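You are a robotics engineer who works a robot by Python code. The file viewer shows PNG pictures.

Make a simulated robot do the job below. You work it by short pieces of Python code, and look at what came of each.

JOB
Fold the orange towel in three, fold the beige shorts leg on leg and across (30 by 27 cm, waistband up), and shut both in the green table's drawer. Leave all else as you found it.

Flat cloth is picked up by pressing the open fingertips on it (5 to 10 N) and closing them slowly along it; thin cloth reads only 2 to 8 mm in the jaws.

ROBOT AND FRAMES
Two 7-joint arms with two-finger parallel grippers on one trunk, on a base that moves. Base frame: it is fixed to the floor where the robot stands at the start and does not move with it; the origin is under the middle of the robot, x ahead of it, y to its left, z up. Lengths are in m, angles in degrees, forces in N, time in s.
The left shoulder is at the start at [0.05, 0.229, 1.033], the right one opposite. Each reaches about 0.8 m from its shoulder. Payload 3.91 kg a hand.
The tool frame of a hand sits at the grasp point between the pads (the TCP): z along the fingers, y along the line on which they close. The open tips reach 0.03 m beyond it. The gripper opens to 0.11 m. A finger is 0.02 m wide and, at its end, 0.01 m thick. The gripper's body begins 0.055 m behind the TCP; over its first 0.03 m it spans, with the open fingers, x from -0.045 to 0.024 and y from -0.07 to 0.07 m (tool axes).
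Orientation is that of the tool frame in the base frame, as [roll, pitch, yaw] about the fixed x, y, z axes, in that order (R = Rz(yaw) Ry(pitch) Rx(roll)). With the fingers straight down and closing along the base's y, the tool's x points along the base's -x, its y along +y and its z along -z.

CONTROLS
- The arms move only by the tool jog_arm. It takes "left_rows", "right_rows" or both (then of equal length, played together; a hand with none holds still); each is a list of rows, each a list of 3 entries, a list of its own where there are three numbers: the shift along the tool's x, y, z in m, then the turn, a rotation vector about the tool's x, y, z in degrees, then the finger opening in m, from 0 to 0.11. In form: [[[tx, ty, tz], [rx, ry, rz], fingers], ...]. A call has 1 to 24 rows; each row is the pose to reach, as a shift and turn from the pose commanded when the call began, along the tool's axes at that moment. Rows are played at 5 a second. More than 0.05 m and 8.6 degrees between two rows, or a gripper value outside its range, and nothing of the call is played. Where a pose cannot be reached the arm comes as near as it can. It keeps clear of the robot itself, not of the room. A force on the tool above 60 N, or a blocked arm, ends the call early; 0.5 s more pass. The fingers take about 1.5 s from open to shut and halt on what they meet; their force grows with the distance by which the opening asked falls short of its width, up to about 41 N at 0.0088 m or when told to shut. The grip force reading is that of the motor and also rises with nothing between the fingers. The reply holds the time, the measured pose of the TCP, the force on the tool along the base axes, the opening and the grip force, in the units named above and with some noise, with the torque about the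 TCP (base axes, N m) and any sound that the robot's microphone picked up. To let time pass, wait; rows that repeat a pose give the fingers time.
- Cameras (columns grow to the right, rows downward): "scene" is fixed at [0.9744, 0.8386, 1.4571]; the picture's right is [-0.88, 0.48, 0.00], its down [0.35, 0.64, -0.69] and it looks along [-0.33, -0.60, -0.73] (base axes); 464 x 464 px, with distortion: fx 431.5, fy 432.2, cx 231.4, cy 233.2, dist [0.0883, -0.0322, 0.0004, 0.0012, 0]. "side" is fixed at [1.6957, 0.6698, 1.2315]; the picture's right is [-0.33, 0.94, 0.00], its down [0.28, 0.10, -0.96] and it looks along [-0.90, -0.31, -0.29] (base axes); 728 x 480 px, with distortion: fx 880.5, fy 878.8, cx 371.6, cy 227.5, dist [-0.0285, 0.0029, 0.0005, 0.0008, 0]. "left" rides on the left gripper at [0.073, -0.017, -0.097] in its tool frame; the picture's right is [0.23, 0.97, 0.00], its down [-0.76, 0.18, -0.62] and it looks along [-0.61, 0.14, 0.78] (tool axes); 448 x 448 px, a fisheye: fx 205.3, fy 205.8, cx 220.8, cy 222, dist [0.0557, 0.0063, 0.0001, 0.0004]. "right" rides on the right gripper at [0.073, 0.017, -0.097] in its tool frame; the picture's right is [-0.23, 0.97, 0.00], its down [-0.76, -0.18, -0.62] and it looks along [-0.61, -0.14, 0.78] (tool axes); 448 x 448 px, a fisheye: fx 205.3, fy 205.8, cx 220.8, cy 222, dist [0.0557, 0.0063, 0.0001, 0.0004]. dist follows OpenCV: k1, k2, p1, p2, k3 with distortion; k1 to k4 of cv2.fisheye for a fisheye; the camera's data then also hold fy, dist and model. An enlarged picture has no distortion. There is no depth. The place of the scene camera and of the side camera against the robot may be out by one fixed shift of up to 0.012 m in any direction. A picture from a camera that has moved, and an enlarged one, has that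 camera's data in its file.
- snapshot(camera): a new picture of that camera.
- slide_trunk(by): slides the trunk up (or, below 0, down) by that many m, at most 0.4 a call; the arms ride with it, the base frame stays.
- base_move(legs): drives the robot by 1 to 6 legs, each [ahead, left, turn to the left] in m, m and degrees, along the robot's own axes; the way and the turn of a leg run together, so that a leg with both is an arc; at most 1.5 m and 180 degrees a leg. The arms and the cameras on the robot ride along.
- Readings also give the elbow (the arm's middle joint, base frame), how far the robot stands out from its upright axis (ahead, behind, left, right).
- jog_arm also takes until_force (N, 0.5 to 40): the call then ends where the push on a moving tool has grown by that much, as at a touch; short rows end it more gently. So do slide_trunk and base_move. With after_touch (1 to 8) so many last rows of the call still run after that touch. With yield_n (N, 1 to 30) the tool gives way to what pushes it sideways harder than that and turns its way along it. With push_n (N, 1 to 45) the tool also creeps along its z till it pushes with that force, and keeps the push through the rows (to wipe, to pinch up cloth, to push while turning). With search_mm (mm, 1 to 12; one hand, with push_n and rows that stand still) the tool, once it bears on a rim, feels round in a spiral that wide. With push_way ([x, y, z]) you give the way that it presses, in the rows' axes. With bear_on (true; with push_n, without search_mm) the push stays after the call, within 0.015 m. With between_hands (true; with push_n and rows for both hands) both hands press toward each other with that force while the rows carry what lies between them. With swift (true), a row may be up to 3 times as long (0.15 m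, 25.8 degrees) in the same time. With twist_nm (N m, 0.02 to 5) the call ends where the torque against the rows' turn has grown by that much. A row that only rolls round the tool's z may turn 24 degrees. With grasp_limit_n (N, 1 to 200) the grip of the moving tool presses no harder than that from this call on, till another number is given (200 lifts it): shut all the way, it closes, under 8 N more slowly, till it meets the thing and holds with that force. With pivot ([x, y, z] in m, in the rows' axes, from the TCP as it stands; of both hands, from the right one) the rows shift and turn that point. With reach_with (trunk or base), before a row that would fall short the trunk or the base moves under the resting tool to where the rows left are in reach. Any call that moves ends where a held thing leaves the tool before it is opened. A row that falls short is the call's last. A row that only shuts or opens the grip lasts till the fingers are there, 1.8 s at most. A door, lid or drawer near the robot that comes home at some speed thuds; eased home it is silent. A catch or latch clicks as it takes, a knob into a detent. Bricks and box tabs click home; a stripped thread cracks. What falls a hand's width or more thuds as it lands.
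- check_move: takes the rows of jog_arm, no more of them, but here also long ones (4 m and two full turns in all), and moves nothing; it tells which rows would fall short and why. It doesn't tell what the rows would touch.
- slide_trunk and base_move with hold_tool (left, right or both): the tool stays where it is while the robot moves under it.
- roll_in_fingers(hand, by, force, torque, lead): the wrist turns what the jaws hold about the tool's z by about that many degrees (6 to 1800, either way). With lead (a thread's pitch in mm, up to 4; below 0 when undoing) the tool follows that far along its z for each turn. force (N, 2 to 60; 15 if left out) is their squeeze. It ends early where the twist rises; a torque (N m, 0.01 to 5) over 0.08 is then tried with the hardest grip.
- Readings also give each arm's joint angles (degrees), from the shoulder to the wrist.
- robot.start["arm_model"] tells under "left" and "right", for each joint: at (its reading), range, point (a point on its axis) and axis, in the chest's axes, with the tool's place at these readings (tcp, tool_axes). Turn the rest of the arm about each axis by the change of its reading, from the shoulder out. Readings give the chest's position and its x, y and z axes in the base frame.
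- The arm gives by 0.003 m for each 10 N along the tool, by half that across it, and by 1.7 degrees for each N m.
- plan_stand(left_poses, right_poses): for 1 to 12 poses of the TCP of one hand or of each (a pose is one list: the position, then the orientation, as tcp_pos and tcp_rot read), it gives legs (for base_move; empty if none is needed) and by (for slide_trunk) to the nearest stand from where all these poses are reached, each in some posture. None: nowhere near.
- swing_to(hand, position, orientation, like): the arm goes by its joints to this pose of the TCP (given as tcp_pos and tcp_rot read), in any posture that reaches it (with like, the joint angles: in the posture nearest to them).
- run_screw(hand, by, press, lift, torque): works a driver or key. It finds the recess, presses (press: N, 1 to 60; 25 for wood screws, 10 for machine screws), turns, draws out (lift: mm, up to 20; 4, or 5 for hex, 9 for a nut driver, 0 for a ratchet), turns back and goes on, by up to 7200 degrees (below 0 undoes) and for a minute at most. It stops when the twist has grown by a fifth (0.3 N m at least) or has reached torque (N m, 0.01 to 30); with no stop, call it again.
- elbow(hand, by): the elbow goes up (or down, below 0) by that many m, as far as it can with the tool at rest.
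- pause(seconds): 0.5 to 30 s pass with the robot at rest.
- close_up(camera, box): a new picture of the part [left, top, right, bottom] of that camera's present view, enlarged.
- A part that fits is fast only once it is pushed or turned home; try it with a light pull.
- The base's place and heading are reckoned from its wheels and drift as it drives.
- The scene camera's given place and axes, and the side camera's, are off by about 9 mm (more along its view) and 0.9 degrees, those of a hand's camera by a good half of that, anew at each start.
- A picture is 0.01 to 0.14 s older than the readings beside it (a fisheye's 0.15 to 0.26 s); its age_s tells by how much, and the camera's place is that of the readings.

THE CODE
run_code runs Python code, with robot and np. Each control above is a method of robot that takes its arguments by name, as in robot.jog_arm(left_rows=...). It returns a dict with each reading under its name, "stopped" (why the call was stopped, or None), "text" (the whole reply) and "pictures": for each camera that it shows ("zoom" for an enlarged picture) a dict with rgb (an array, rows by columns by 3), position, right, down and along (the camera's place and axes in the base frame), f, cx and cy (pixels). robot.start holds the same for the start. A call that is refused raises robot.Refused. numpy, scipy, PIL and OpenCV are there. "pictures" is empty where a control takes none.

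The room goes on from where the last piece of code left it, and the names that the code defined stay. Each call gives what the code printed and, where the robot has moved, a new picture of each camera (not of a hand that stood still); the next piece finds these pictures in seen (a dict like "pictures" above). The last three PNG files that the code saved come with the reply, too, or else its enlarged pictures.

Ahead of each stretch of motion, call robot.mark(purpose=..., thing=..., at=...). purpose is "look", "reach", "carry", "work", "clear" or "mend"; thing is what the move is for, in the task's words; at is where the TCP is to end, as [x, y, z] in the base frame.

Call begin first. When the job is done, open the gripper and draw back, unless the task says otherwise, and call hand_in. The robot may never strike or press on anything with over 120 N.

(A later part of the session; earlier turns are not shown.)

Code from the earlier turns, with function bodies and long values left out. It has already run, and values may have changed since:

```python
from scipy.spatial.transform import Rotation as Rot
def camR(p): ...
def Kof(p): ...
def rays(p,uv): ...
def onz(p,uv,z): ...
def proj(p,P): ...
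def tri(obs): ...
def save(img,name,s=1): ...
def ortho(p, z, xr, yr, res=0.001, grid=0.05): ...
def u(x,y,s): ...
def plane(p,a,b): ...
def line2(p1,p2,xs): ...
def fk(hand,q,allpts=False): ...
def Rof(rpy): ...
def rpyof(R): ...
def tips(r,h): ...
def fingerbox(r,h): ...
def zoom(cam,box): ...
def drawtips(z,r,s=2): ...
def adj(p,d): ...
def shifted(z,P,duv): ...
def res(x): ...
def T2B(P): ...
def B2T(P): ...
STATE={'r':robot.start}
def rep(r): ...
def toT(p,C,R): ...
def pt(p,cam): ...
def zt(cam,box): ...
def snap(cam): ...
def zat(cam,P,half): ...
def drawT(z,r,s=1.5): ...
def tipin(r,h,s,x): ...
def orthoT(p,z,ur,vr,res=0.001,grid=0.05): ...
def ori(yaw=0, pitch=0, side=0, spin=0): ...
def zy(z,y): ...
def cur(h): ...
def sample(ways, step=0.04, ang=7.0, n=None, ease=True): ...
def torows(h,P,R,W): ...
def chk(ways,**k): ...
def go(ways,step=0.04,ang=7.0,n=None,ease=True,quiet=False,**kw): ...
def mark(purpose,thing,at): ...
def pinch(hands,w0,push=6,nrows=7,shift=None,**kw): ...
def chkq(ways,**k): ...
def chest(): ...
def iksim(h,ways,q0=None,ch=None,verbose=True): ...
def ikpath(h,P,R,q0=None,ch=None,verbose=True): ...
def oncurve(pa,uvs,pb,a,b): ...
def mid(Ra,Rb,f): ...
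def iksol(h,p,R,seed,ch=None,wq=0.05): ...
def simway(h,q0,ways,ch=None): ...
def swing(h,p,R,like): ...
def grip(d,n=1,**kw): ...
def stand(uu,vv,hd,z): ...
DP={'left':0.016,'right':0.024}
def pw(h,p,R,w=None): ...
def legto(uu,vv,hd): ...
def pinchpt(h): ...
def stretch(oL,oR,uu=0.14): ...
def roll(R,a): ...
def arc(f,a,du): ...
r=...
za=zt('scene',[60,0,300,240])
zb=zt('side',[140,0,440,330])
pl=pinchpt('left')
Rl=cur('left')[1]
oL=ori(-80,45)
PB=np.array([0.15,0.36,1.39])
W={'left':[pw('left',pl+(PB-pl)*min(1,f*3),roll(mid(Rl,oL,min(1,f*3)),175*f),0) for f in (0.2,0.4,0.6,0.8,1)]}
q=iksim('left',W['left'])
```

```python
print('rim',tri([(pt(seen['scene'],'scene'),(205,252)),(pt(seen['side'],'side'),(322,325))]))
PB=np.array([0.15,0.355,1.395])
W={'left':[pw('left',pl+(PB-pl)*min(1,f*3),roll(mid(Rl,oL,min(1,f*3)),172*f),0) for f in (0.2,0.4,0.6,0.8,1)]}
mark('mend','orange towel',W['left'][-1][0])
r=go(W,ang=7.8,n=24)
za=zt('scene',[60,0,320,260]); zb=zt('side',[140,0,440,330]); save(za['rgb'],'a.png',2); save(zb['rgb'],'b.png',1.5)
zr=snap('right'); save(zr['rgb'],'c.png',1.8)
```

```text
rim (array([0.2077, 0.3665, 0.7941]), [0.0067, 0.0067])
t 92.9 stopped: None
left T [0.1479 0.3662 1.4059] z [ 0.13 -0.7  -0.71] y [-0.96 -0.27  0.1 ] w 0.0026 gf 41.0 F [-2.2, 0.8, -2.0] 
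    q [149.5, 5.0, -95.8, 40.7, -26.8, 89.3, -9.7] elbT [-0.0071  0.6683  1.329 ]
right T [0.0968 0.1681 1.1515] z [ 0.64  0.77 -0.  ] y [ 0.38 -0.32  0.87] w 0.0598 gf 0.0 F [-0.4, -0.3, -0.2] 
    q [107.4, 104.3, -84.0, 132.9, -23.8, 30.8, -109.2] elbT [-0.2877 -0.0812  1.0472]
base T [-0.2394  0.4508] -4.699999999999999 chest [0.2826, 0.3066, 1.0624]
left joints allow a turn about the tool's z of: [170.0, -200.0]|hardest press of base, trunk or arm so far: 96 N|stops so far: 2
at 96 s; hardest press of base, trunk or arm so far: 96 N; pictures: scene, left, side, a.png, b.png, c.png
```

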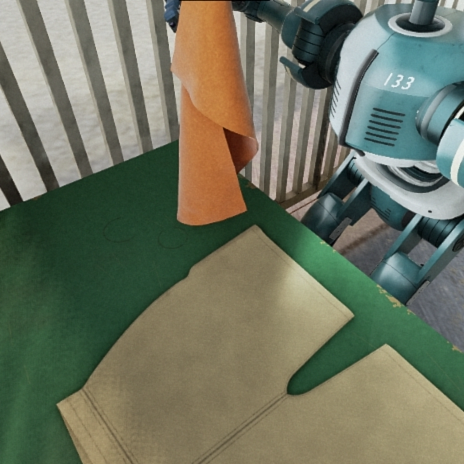

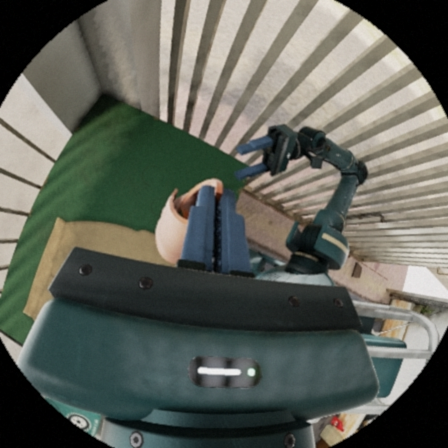

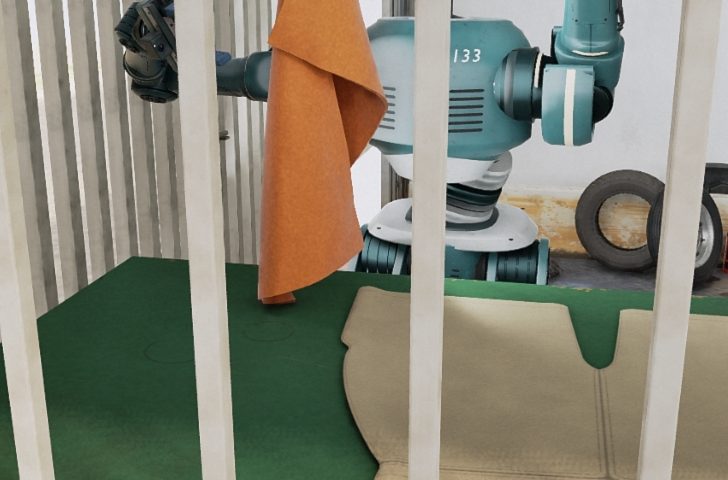

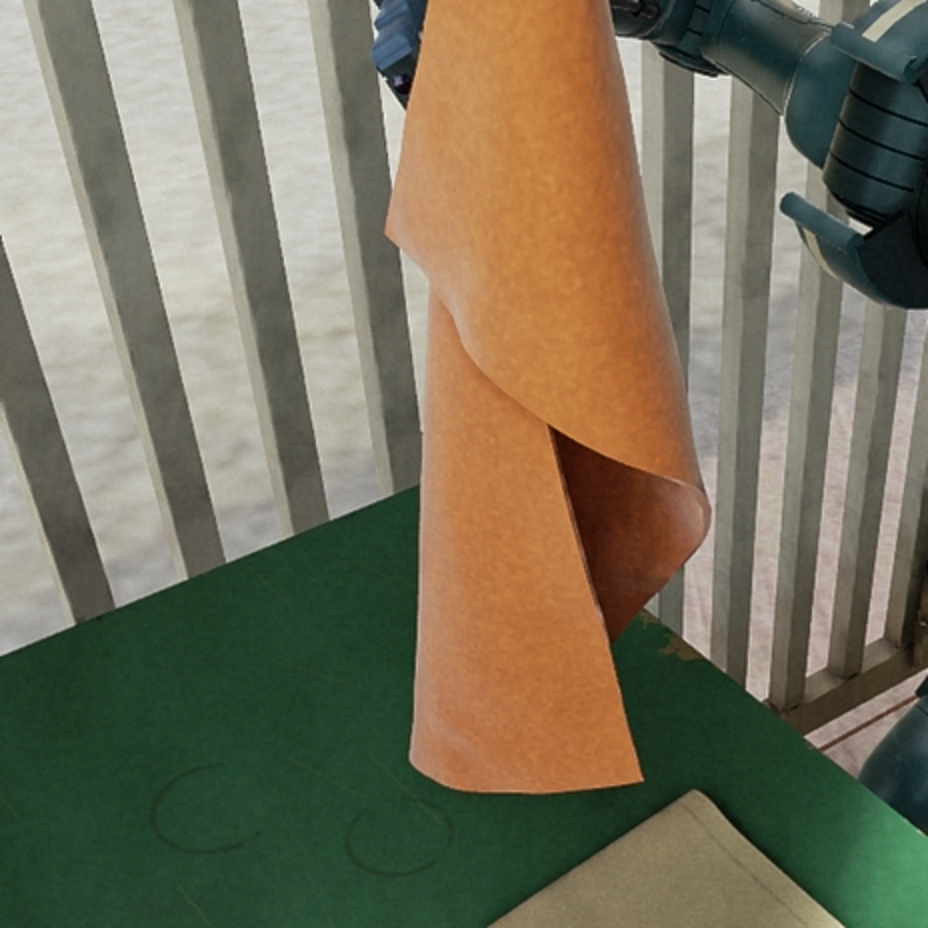

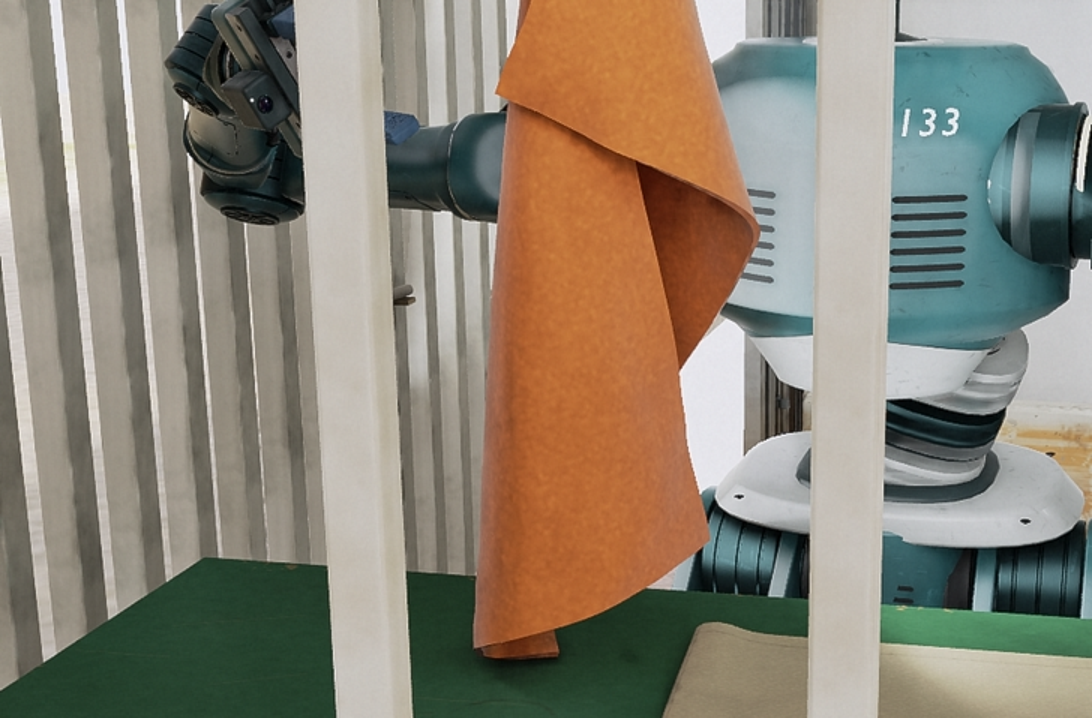

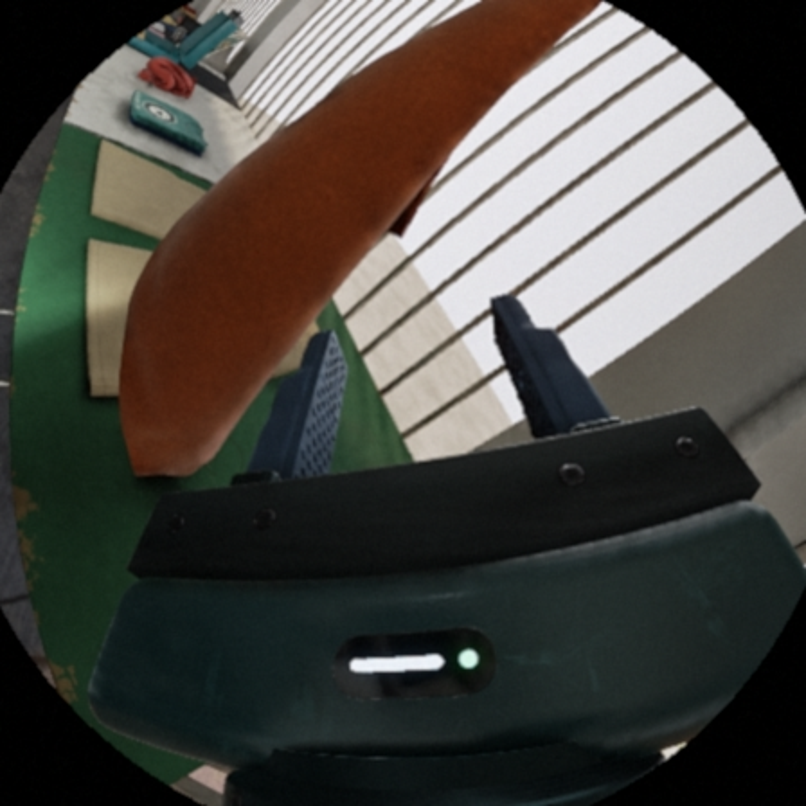

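```python
za=zt('scene',[150,10,270,130]); zb=zt('side',[230,0,410,120]); zr=zt('right',[170,70,280,180])
save(za['rgb'],'a.png',2); save(zb['rgb'],'b.png',1.5); save(zr['rgb'],'c.png',1.8)
```

```text
at 99 s; hardest press of base, trunk or arm so far: 96 N; pictures: a.png, b.png, c.png
```

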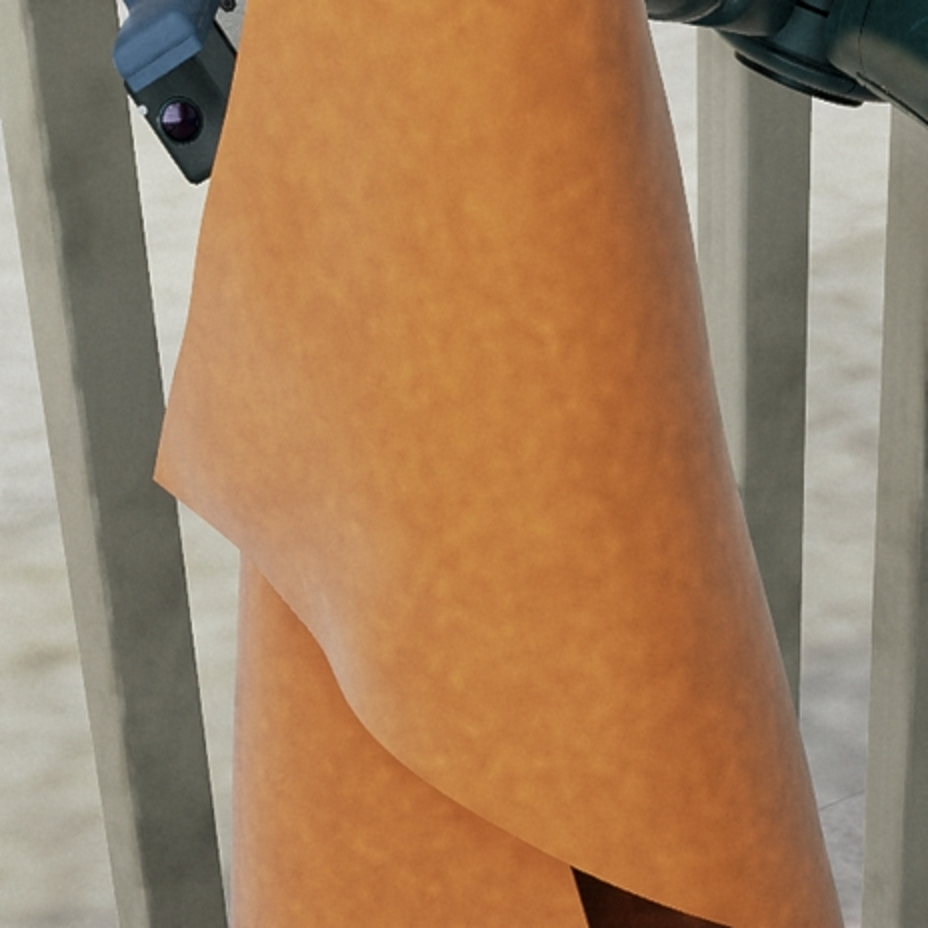

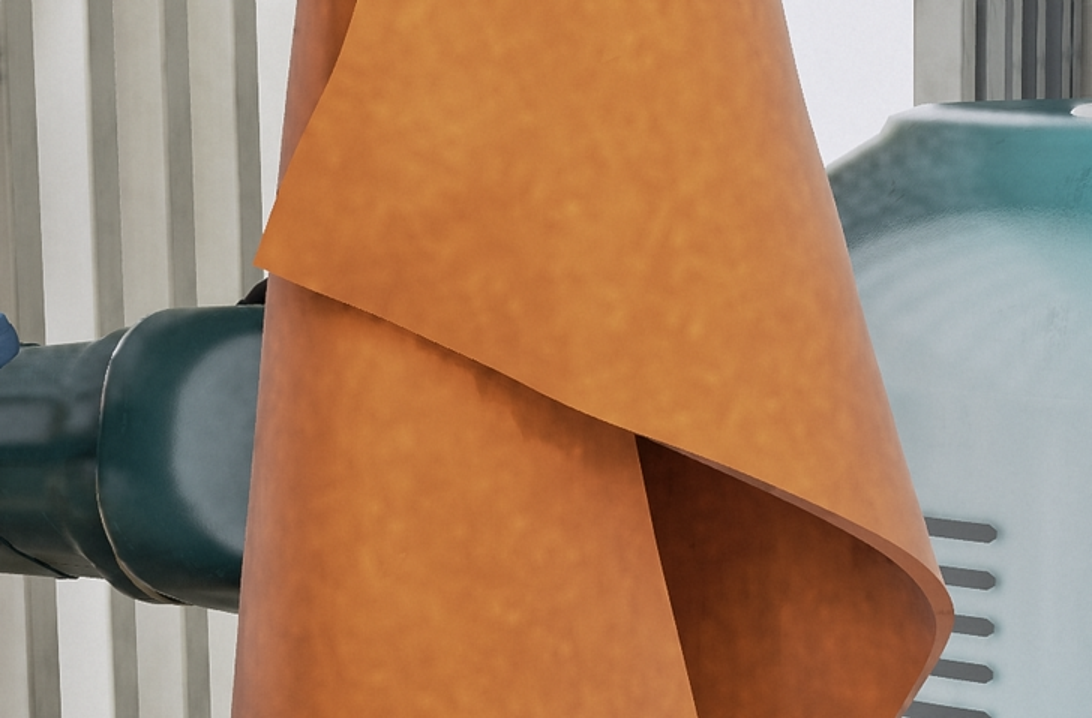

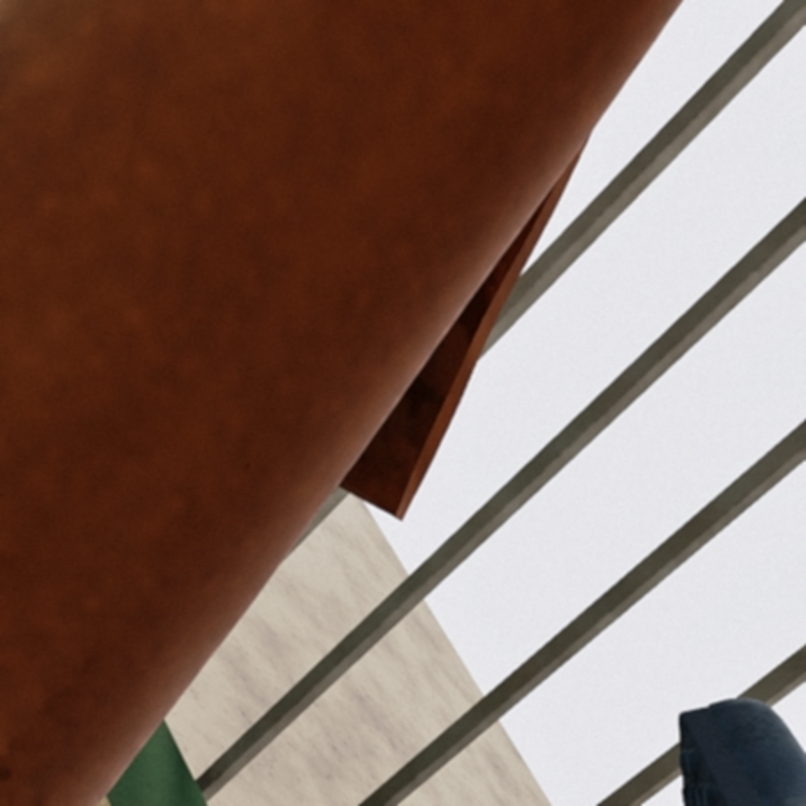

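```python
print('A',tri([(za,u(154,480,2)),(zb,u(254,264,1.5))]))
print('A',tri([(za,u(154,480,2)),(zb,u(254,264,1.5)),(zr,u(403,518,1.8))]))
print('A',tri([(zb,u(254,264,1.5)),(zr,u(403,518,1.8))]))
print('bottom edge',oncurve(za,[u(240,548,2),u(320,645,2),u(380,745,2),u(570,866,2)],zb,u(254,264,1.5),u(636,434,1.5)))
print('short edge',oncurve(za,[u(185,330,2),u(210,180,2)],zb,u(254,264,1.5),u(345,45,1.5)))
A=tri([(za,u(154,480,2)),(zb,u(254,264,1.5))])[0]
print(np.linalg.norm(A-pinchpt('left')))
# silhouette rays of the roll at z=A.z
for p_,uvs in ((za,[u(242,560,2)]),(zb,[u(268,280,1.5)]),(zr,[u(340,487,1.8)])):
    d=rays(p_,uvs)[0]; o=p_['position']; t=(A-o)@d; print(o+d*t, d)
```

```text
A (array([0.2056, 0.3039, 1.1476]), [0.0006, 0.0006])
A (array([0.2064, 0.3062, 1.1493]), [0.001, 0.0025, 0.0029])
A (array([0.2022, 0.3037, 1.1499]), [0.0024, 0.0024])
bottom edge [[0.1984 0.324  1.1383]
 [0.1968 0.3496 1.1275]
 [0.1999 0.3748 1.118 ]
 [0.1788 0.4089 1.0996]]
short edge [[0.2028 0.3187 1.182 ]
 [0.203  0.3343 1.2151]]
0.2583329930404599
[0.1952 0.3185 1.1325] [-0.4376 -0.7778 -0.4512]
[0.2051 0.3062 1.145 ] [-0.9474 -0.3099 -0.0794]
[0.1936 0.3161 1.1456] [ 0.7154  0.6763 -0.1755]
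at 99 s; hardest press of base, trunk or arm so far: 96 N; pictures: none, as the robot has not moved
```

```python
GR=roll(ori(78,90),180)
pr,Rr0=cur('right')
W={'right':[([0.17,0.19,1.151],mid(Rr0,GR,0.65),0.045),([0.2075,0.252,1.151],GR,0.036)]}
print(chkq({'right':W['right']+[([0.218,0.302,1.151],GR,0.036)]})); iksim('right',W['right'])
mark('mend','orange towel',[0.218,0.302,1.151])
r=go(W,ang=6.5)
za=zt('scene',[130,0,250,120]); zb=zt('side',[200,0,380,120]); zr=zt('right',[160,100,300,240])
save(drawT(za,r,2),'a.png'); save(drawT(zb,r,1.5),'b.png'); save(zr['rgb'],'c.png',2)
```

```text
(13, 'every row is in reach')
right q [101.  67. -88. 102.  -3.  48. -75.] worst 0.0 elbow [-0.093 -0.07   1.091] min v -0.093
t 101.7 stopped: None
left T [0.1481 0.366  1.4058] z [ 0.13 -0.7  -0.71] y [-0.96 -0.27  0.1 ] w 0.0026 gf 41.1 F [-2.0, 0.5, -2.1] 
    q [149.5, 5.0, -95.8, 40.6, -26.8, 89.3, -9.7] elbT [-0.0074  0.6672  1.329 ]
right T [0.2077 0.2522 1.1508] z [0.21 0.98 0.01] y [ 0.98 -0.21 -0.01] w 0.0358 gf 0.0 F [-0.2, 0.2, -0.3] 
    q [100.9, 66.8, -87.7, 102.5, -2.9, 47.5, -74.9] elbT [-0.0925 -0.0699  1.0902]
base T [-0.2394  0.4508] -4.699999999999999 chest [0.2827, 0.3066, 1.0623]
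right joints allow a turn about the tool's z of: [270.0, -140.0]|hardest press of base, trunk or arm so far: 96 N|stops so far: 2
at 102 s; hardest press of base, trunk or arm so far: 96 N; pictures: scene, right, side, a.png, b.png, c.png
```

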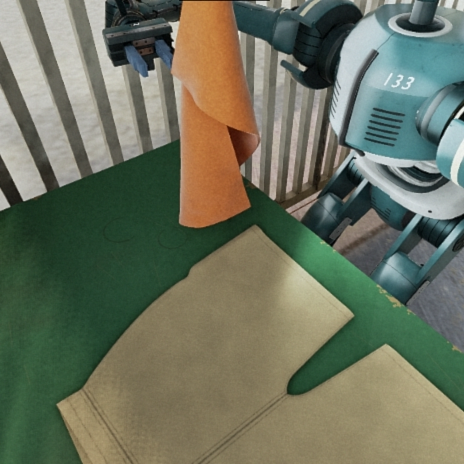

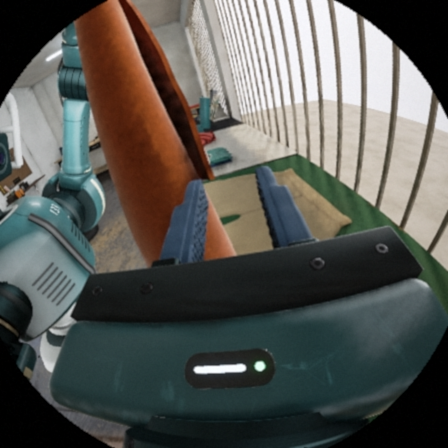

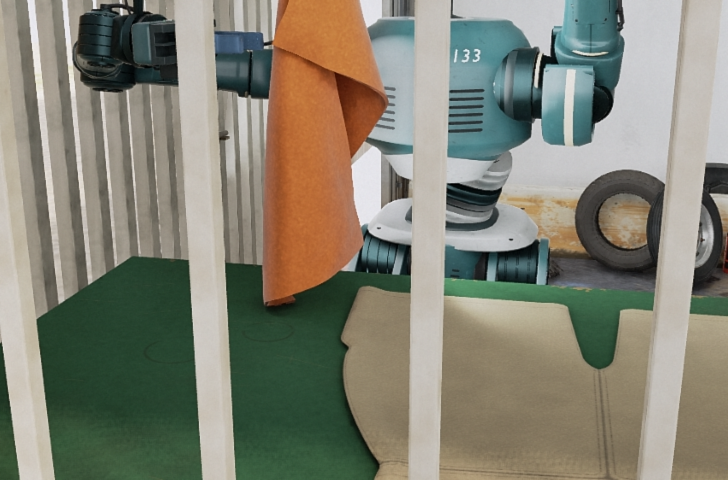

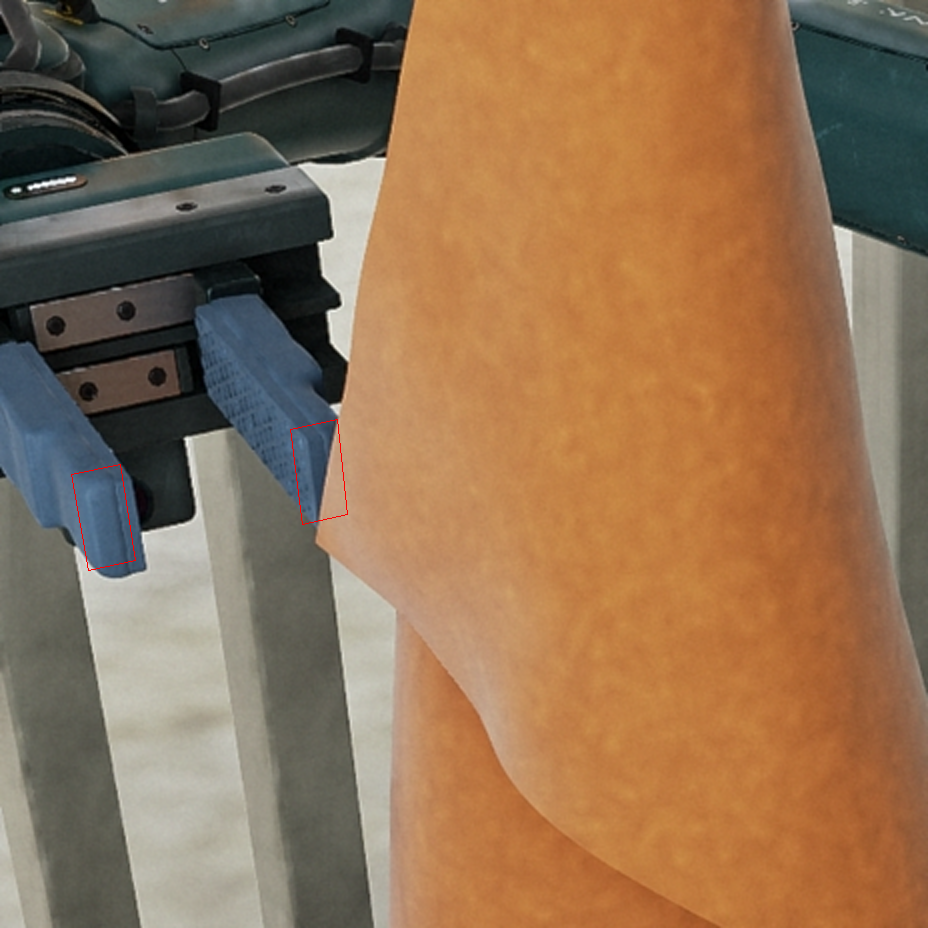

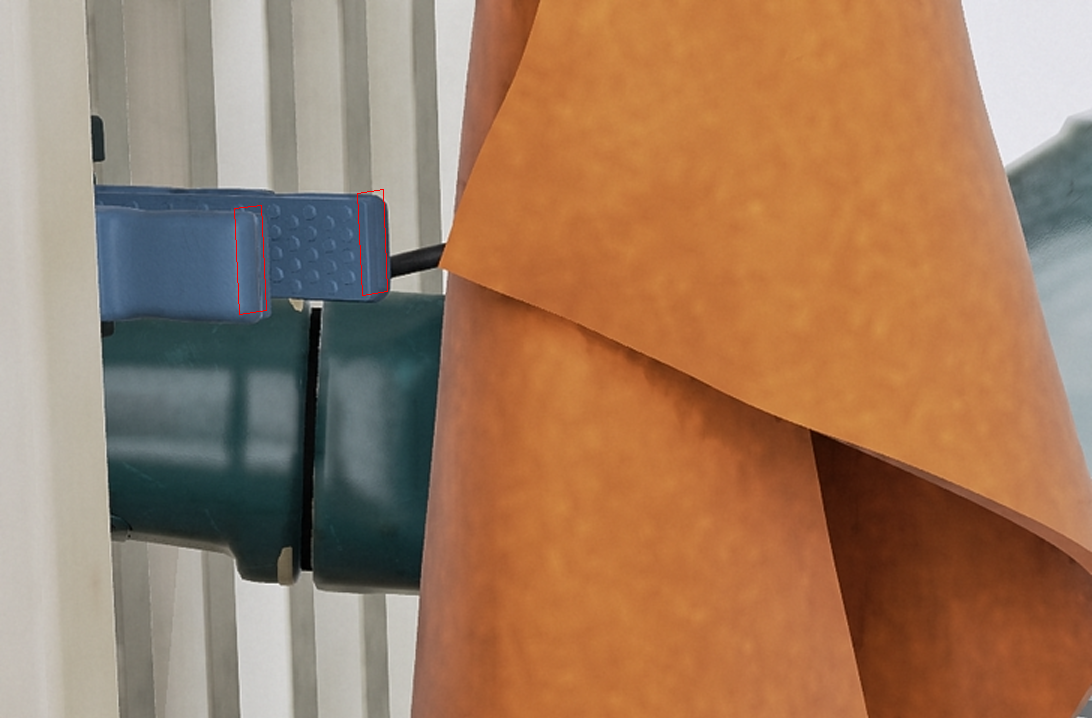

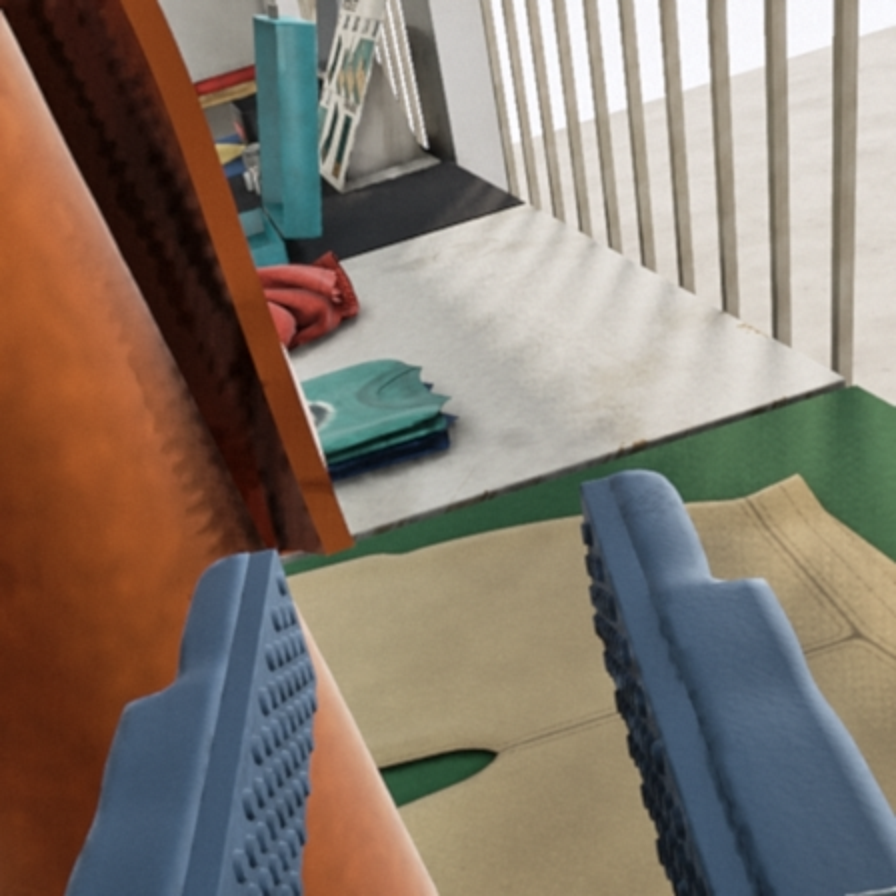

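```python
A,e=tri([(za,u(317,541,2)),(zb,u(440,267,1.5))]); print('A',A,e)
print('A hand',tri([(zr,u(352,545,2)),(zb,u(440,267,1.5))]))
p,R=cur('right')
print('outer tip corner pred',p+R@[-0.01,0.0179,0.03],'meas',tri([(za,u(146,571,2)),(zb,u(272,313,1.5))]))
print('inner tip corner pred',p+R@[0.01,-0.0179,0.03],'meas',tri([(zr,u(275,550,2)),(zb,u(360,197,1.5))]))
```

```text
A [0.2037 0.3046 1.1472] [0.0003, 0.0003]
A hand (array([0.2062, 0.306 , 1.1493]), [0.0018, 0.0018])
outer tip corner pred [0.2314 0.2779 1.1409] meas (array([0.2304, 0.2792, 1.1395]), [0.0009, 0.0009])
inner tip corner pred [0.1965 0.2852 1.1611] meas (array([0.1955, 0.2859, 1.1611]), [0.001, 0.001])
at 102 s; hardest press of base, trunk or arm so far: 96 N; pictures: none, as the robot has not moved
```

```python
r=go({'right':[([0.2065,0.283,1.151],GR,0.036),([0.215,0.305,1.151],GR,0.036)]},n=8,quiet=True)
zr=zt('right',[160,100,300,240]); save(zr['rgb'],'a.png',1.5)
if not r['stopped']: r=grip({'right':0.0})
za=zt('scene',[130,0,250,120]); zb=zt('side',[200,0,380,120]); zr=zt('right',[160,100,300,240])
save(zb['rgb'],'b.png',1.3); save(zr['rgb'],'c.png',1.5)
```

```text
t 105.7 stopped: None
left T [0.1481 0.3661 1.4058] z [ 0.12 -0.7  -0.71] y [-0.96 -0.27  0.1 ] w 0.0026 gf 41.0 F [-2.0, 0.5, -2.1] 
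    q [149.5, 5.0, -95.8, 40.6, -26.8, 89.3, -9.7] elbT [-0.0074  0.6672  1.329 ]
right T [0.2151 0.3047 1.151 ] z [ 0.21  0.98 -0.01] y [ 0.98 -0.21  0.  ] w 0.0024 gf 41.8 F [-0.4, 0.0, 0.0] 
    q [100.8, 60.6, -87.3, 104.8, -5.1, 39.1, -73.1] elbT [-0.0626 -0.0558  1.095 ]
base T [-0.2394  0.4508] -4.699999999999999 chest [0.2827, 0.3066, 1.0623]
right joints allow a turn about the tool's z of: [280.0, -140.0]|hardest press of base, trunk or arm so far: 96 N|stops so far: 2
at 108 s; hardest press of base, trunk or arm so far: 96 N; pictures: scene, right, side, a.png, b.png, c.png
```

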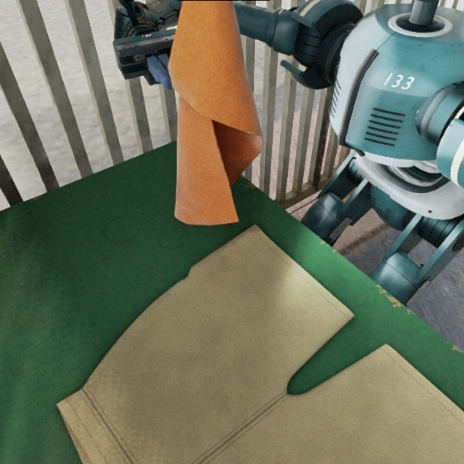

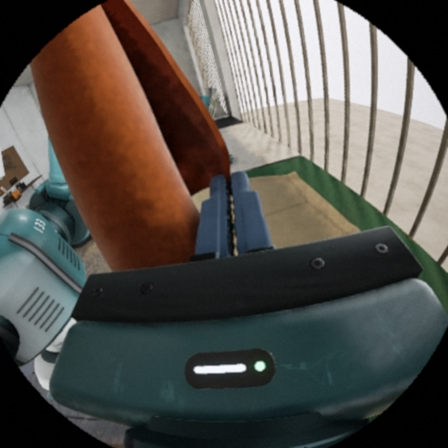

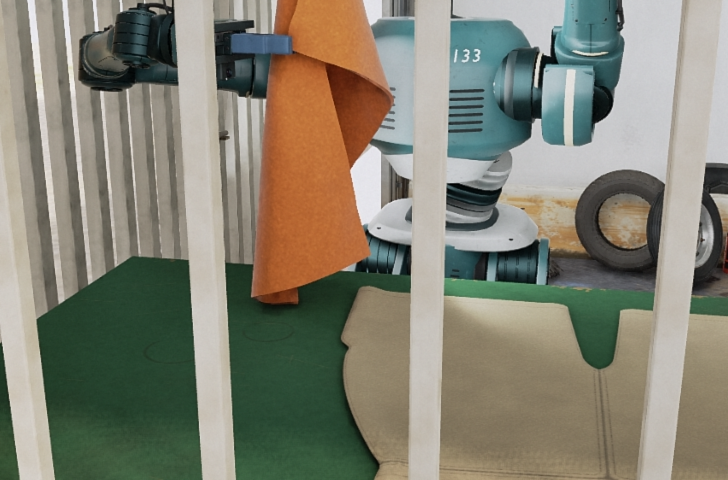

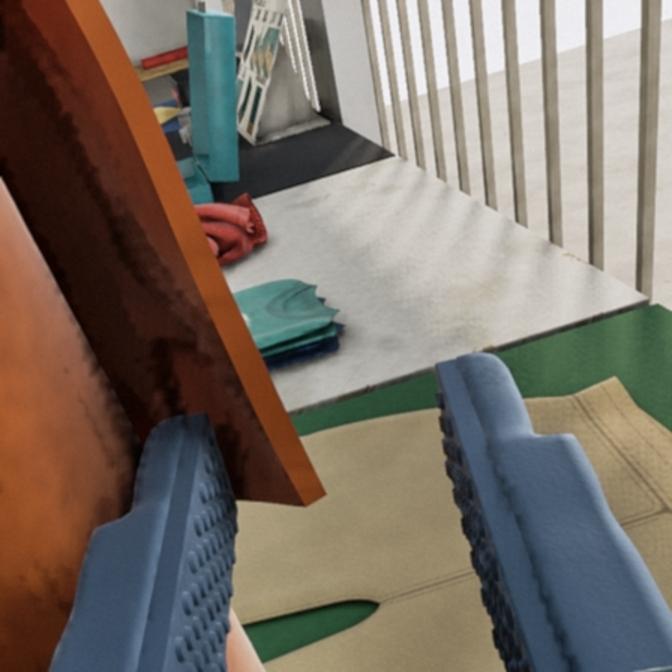

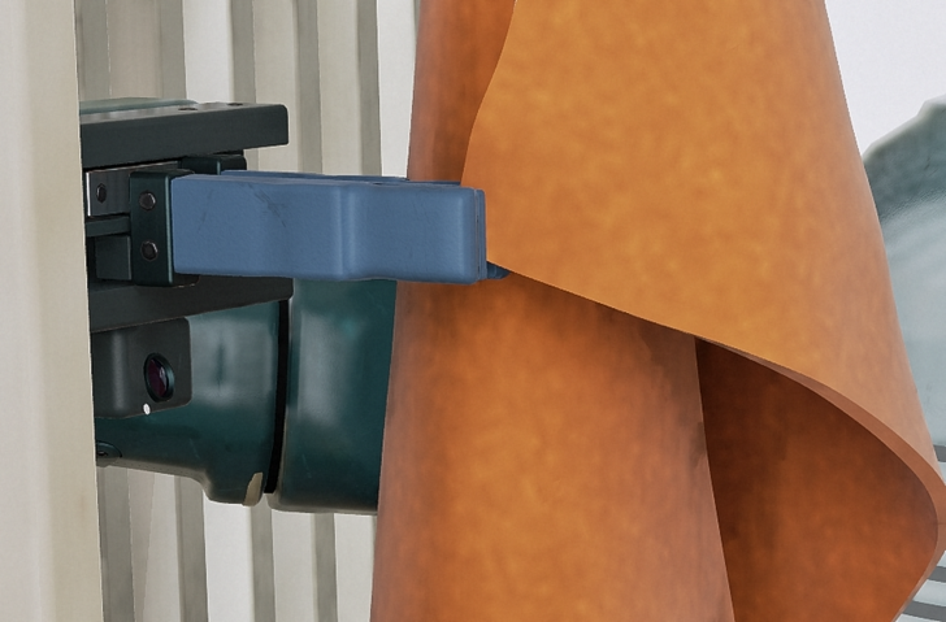

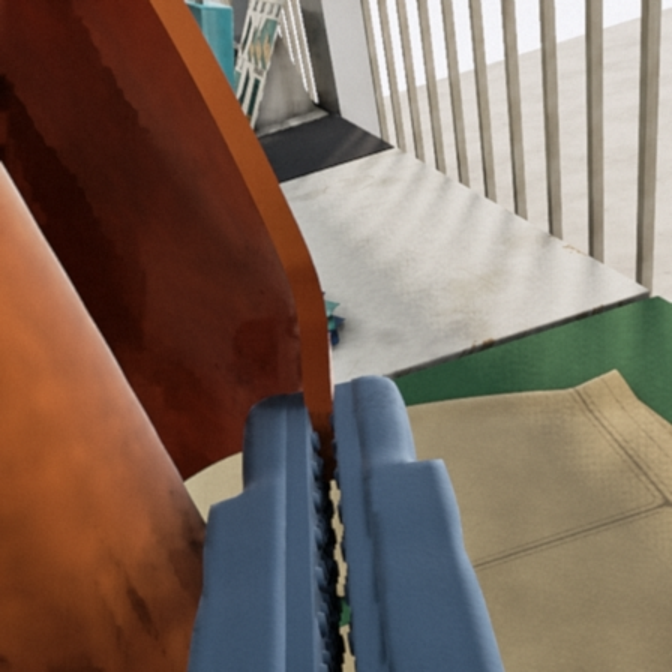

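```python
print(np.linalg.norm(pinchpt('left')-pinchpt('right')),pinchpt('left'),pinchpt('right'))
vl,vr=0.352,0.104
qL0=STATE['r']['left_joint angles']; qR0=STATE['r']['right_joint angles']
PTS=[[0.12,0,1.40],[0.05,0,1.345],[0.23,0,1.15],[0.41,0,0.975],[0.265,0,0.835]]
for o in ((0,30,-35,-60),(0,40,-25,-50),(0,15,-45,-70)):
    print('left',o); R1=ori(*o)
    WL=[pw('left',[0.14,0.355,1.40],roll(ori(-80,45),250))]+[pw('left',[p[0],vl,p[2]],R1) for p in PTS]
    simway('left',qL0,WL)
for o in ((0,35,30,-90),(0,45,20,-90)):
    print('right',o); R1=ori(*o)
    WR=[pw('right',[0.19,0.20,1.21],mid(GR,R1,0.4))]+[pw('right',[p[0],vr,p[2]],R1) for p in PTS]
    simway('right',qR0,WR)
```

```text
0.25488583954434074 [0.1501 0.355  1.3945] [0.2201 0.3282 1.1509]
left (0, 30, -35, -60)
left q [147.   5. -84.  41. -37.  92. -83.] worst 0.0 elbow [0.003 0.666 1.323] min v 0.666
left q [ 135.   -1.  -44.   56.  -90.  106. -169.] worst 6.4 elbow [0.04  0.639 1.291] min v 0.639
left q [ 130.    2.  -42.   80.  -85.  107. -151.] worst 0.0 elbow [0.061 0.654 1.273] min v 0.648
left q [  98.   15.  -55.   95. -102.   88. -165.] worst 0.0 elbow [0.137 0.711 1.117] min v 0.665
left q [ 109.   15. -112.   76.  -90.   33. -169.] worst 33.9 elbow [0.127 0.71  1.156] min v 0.71
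left q [  98.   22. -114.  103. -127.   34. -138.] worst 19.5 elbow [0.134 0.745 1.093] min v 0.718
left (0, 40, -25, -50)
left q [147.   5. -84.  41. -37.  92. -83.] worst 0.0 elbow [0.003 0.666 1.323] min v 0.666
left q [ 156.    4.  -84.   55.  -62.   92. -168.] worst 0.0 elbow [-0.042  0.663  1.347] min v 0.629
left q [ 159.   11.  -82.   79.  -59.   86. -152.] worst 0.0 elbow [-0.055  0.706  1.351] min v 0.689
left q [ 136.   18. -100.   98.  -82.   60. -148.] worst 0.0 elbow [0.05  0.733 1.277] min v 0.717
left q [ 110.   11. -111.   72.  -93.   40. -164.] worst 0.0 elbow [0.128 0.689 1.16 ] min v 0.689
left q [  99.   16. -115.  106. -140.   50. -117.] worst 0.0 elbow [0.139 0.714 1.099] min v 0.7
left (0, 15, -45, -70)
left q [147.   5. -84.  41. -37.  92. -83.] worst 0.0 elbow [0.003 0.666 1.323] min v 0.666
left q [ 127.   -2.  -30.   57.  -90.  107. -169.] worst 12.9 elbow [0.068 0.631 1.261] min v 0.631
left q [ 120.   -1.  -29.   80.  -86.  107. -154.] worst 0.0 elbow [0.092 0.636 1.231] min v 0.633
left q [  96.   18.  -55.   93.  -90.   80. -169.] worst 17.4 elbow [0.136 0.731 1.106] min v 0.645
left q [ 105.   19. -108.   80.  -90.   29. -169.] worst 75.4 elbow [0.13  0.732 1.136] min v 0.732
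left q [ 105.   20. -126.   98.  -90.   11. -169.] worst 61.8 elbow [0.13  0.739 1.129] min v 0.739
right (0, 35, 30, -90)
right q [122.  68. -89.  92. -27.  69. -61.] worst 0.0 elbow [-0.118 -0.072  1.133] min v -0.072
right q [ 159.   42. -102.   44.  -44.  112.  -77.] worst 0.1 elbow [-0.131  0.019  1.289] min v -0.065
right q [ 166.   60. -101.   74.  -43.  108.  -64.] worst 0.0 elbow [-0.183 -0.044  1.228] min v -0.044
right q [ 141.   67. -112.   89.  -51.   75.  -80.] worst 0.0 elbow [-0.137 -0.067  1.166] min v -0.068
right q [ 107.   44. -110.   55.  -42.   58. -106.] worst 0.0 elbow [ 0.003 -0.004  1.123] min v -0.063
right q [ 104.   71. -121.   97.  -55.   34. -101.] worst 0.0 elbow [-0.117 -0.079  1.079] min v -0.079
right (0, 45, 20, -90)
right q [125.  70. -90.  95. -32.  67. -59.] worst 0.0 elbow [-0.126 -0.074  1.134] min v -0.074
right q [157.  48. -89.  61. -61. 106. -72.] worst 0.0 elbow [-0.138 -0.006  1.267] min v -0.068
right q [161.  63. -87.  85. -57. 107. -61.] worst 0.0 elbow [-0.178 -0.053  1.212] min v -0.053
right q [ 135.   72. -101.  101.  -70.   71.  -70.] worst 0.0 elbow [-0.148 -0.077  1.141] min v -0.078
right q [ 106.   52. -105.   74.  -67.   43.  -88.] worst 0.0 elbow [-0.026 -0.031  1.114] min v -0.075
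right q [ 100.   76. -118.  109.  -95.   24.  -69.] worst 0.0 elbow [-0.139 -0.085  1.069] min v -0.085
at 108 s; hardest press of base, trunk or arm so far: 96 N; pictures: none, as the robot has not moved
```

```python
OL=ori(0,40,-25,-50); OR=ori(0,45,20,-90)
vl,vr=0.345,0.099
pl=pinchpt('left'); Rl=cur('left')[1]; PB=np.array([0.11,vl,1.40])
def rel(a,du,d=0.243): 
    rr=np.sqrt(d*d-du*du); return np.array([du,-rr*np.cos(np.radians(a)),-rr*np.sin(np.radians(a))])
fs=(0.25,0.5,0.75,1.0)
W={'left':[pw('left',pl+(PB-pl)*f+[0,0,0.008*(f<1)],mid(Rl,OL,min(1,f*1.15)),0) for f in fs],
   'right':[pw('right',pl+(PB-pl)*f+rel(a,du,d),mid(GR,OR,f),0) for f,a,du,d in zip(fs,(68,46,22,0),(0.065,0.045,0.02,0),(0.238,0.232,0.236,0.246))]}
print(np.degrees(Rot.from_matrix(Rl.T@OL).as_rotvec()))
o=sample(W,step=0.025,ang=7.5); d=np.linalg.norm((o['left'][0]+o['left'][1].as_matrix()[:,:,2]*DP['left'])-(o['right'][0]+o['right'][1].as_matrix()[:,:,2]*DP['right']),axis=1); print(len(d),d.round(3))
N,txt=chkq(W,step=0.025,ang=7.5); print(txt)
if txt.startswith('every row'):
    mark('work','orange towel',W['right'][-1][0])
    r=go(W,step=0.025,ang=7.5)
    za=zt('scene',[60,0,320,260]); zb=zt('side',[140,0,440,330]); save(za['rgb'],'a.png',1.6); save(zb['rgb'],'b.png',1.3)
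```

```text
[ -4.977  -47.743  173.1547]
27 [0.255 0.254 0.253 0.251 0.25  0.248 0.246 0.244 0.243 0.241 0.24  0.239
 0.239 0.238 0.238 0.237 0.238 0.238 0.238 0.239 0.239 0.239 0.239 0.239
 0.241 0.244 0.246]
left hand would fall short: row 5, 6, 7, 8, 9, 10, 11, 12, 13, 14, 15, 16, 17, 18, 19, 20, 21, 22, 23, 24 (row 5: the arm is stretched; short by 0.003 m and 10.0 degrees; another posture of the arm reaches the last pose; with reach_with the robot looks for a place from which the rows are in reach)
at 112 s; hardest press of base, trunk or arm so far: 96 N; pictures: scene, side
```

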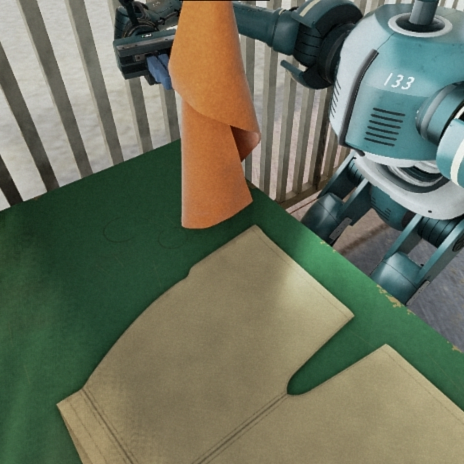

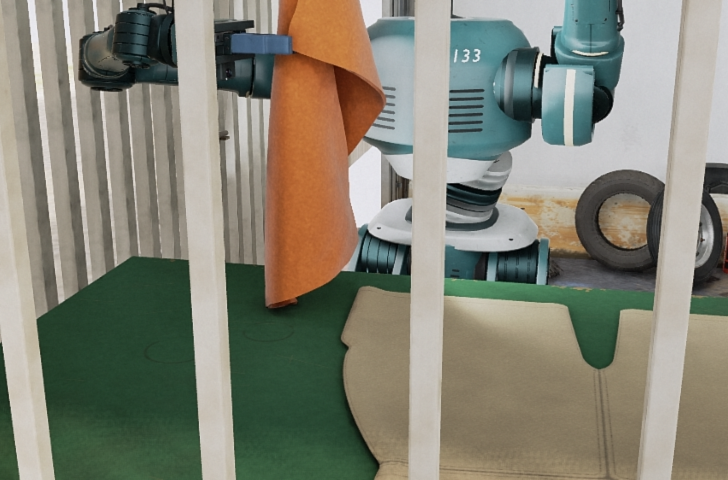

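```python
def swingroll(Ra,Rb,f,fr=None,extra=0):
    za_,zb_=Ra[:,2],Rb[:,2]; ax=np.cross(za_,zb_); an=np.arctan2(np.linalg.norm(ax),za_@zb_); ax=ax/(np.linalg.norm(ax)+1e-12)
    Rs=Rot.from_rotvec(ax*an).as_matrix()@Ra; M=Rs.T@Rb; tw=np.degrees(np.arctan2(M[1,0],M[0,0]))+extra
    return roll(Rot.from_rotvec(ax*an*f).as_matrix()@Ra,tw*(f if fr is None else fr)),tw
print(swingroll(Rl,OL,1)[1])
W['left']=[pw('left',pl+(PB-pl)*f+[0,0,0.006*(f<1)],swingroll(Rl,OL,f)[0],0) for f in fs]
N,txt=chkq(W,step=0.025,ang=7.8); print(N,txt)
if txt.startswith('every row'):
    mark('work','orange towel',W['right'][-1][0])
    r=go(W,step=0.025,ang=7.8)
    za=zt('scene',[60,0,320,260]); zb=zt('side',[140,0,440,330]); save(za['rgb'],'a.png',1.6); save(zb['rgb'],'b.png',1.3)
```

```text
179.67319718911352
25 every row is in reach
t 119.4 stopped: None
left T [0.1001 0.3518 1.4112] z [ 0.58 -0.43 -0.69] y [0.76 0.58 0.28] w 0.0026 gf 41.0 F [-2.4, 0.3, -1.2] 
    q [154.8, 2.6, -79.8, 54.9, -64.7, 93.1, -166.2] elbT [-0.0388  0.6571  1.345 ]
right T [0.0943 0.0903 1.4155] z [ 0.66  0.35 -0.66] y [0.71 0.   0.71] w 0.0024 gf 41.5 F [-0.3, -0.3, -0.4] 
    q [158.2, 49.2, -89.8, 61.3, -60.4, 106.9, -72.0] elbT [-0.1442 -0.0097  1.265 ]
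base T [-0.2394  0.4508] -4.699999999999999 chest [0.2826, 0.3066, 1.0626]
left joints allow a turn about the tool's z of: [0.0, -340.0]|right joints allow a turn about the tool's z of: [240.0, -100.0]|hardest press of base, trunk or arm so far: 96 N|stops so far: 2
at 121 s; hardest press of base, trunk or arm so far: 96 N; pictures: scene, right, left, side, a.png, b.png
```

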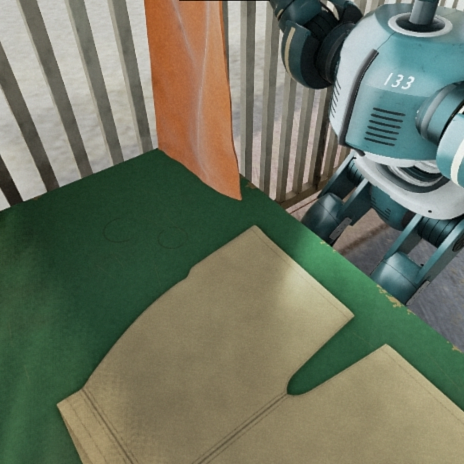

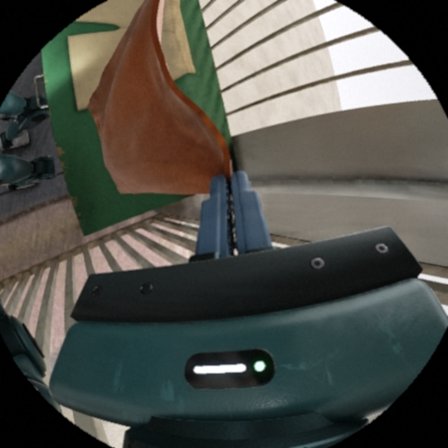

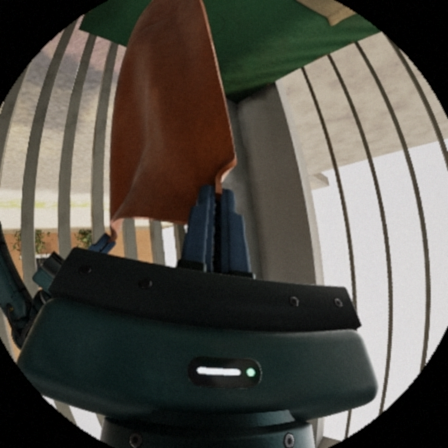

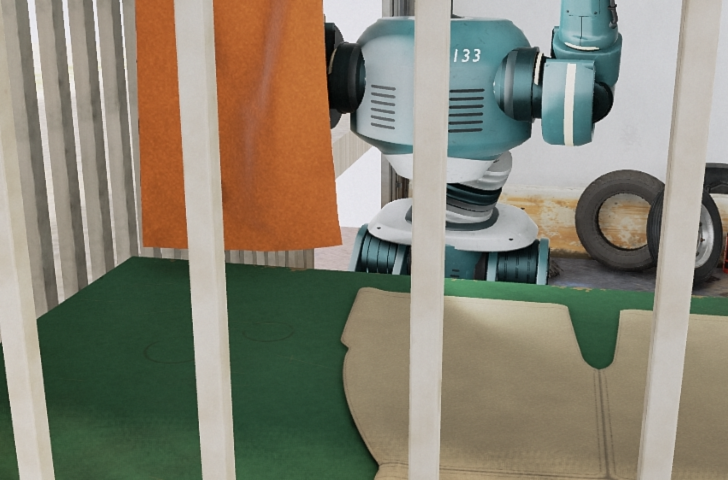

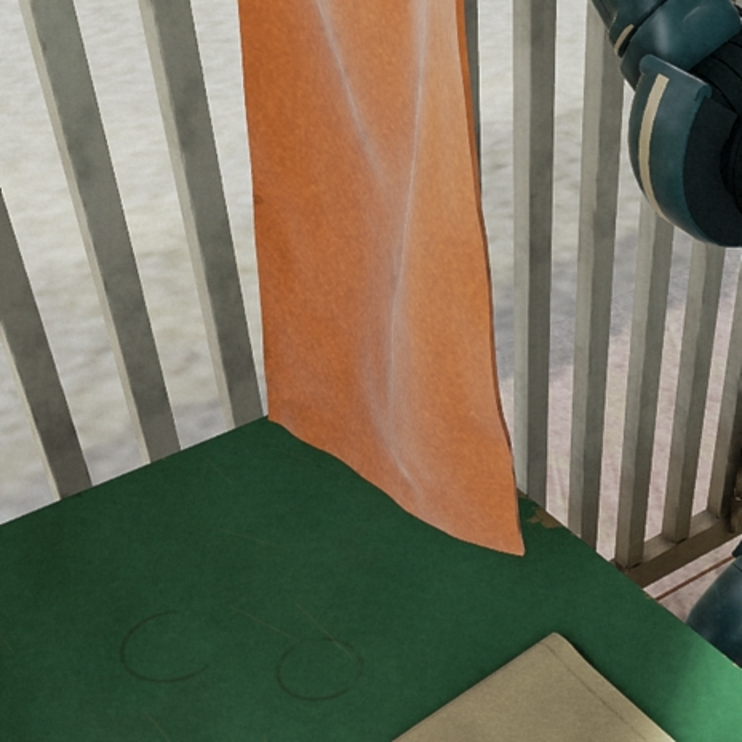

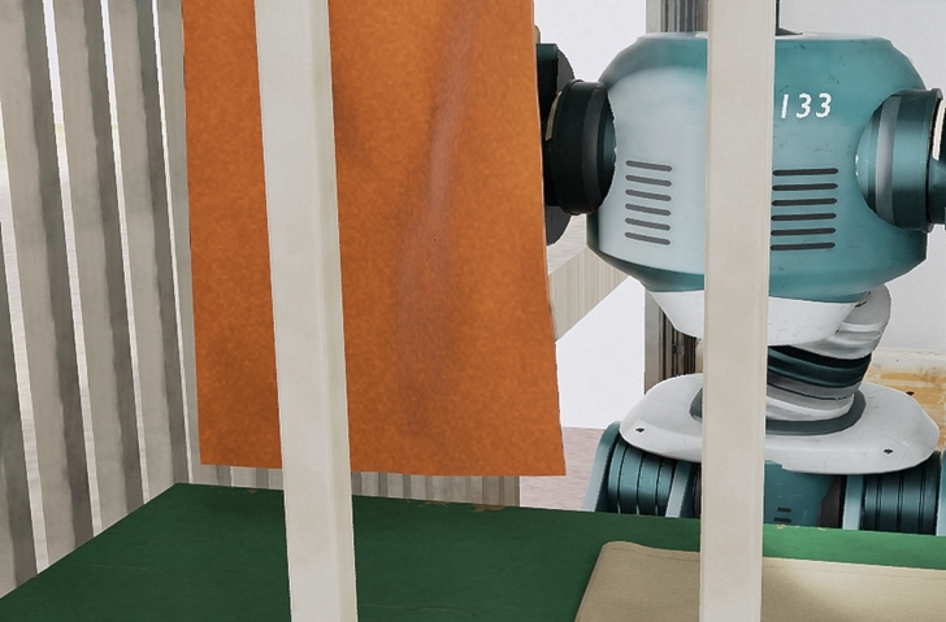

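```python
Cc,e=tri([(za,u(523,554,1.6)),(zb,u(565,475,1.3))]); print(Cc,e)
Dd,e=tri([(za,u(268,416,1.6)),(zb,u(201,464,1.3))]); print(Dd,e,np.linalg.norm(Cc-Dd))
print(pinchpt('left'),pinchpt('right'))
zr=zt('right',[70,0,290,220]); zl=zt('left',[70,30,290,250]); save(np.hstack([zl['rgb'],zr['rgb']]),'a.png',1.8)
za=zt('scene',[60,0,320,260]); zb=zt('side',[140,0,440,330]); save(za['rgb'],'b.png',1.6); save(zb['rgb'],'c.png',1.3)
```

```text
[0.0921 0.3527 0.8614] [0.0028, 0.0028]
[0.16   0.1009 0.8724] [0.0006, 0.0006] 0.26100422522680833
[0.1094 0.345  1.4001] [0.1103 0.0987 1.3996]
at 123 s; hardest press of base, trunk or arm so far: 96 N; pictures: a.png, b.png, c.png
```

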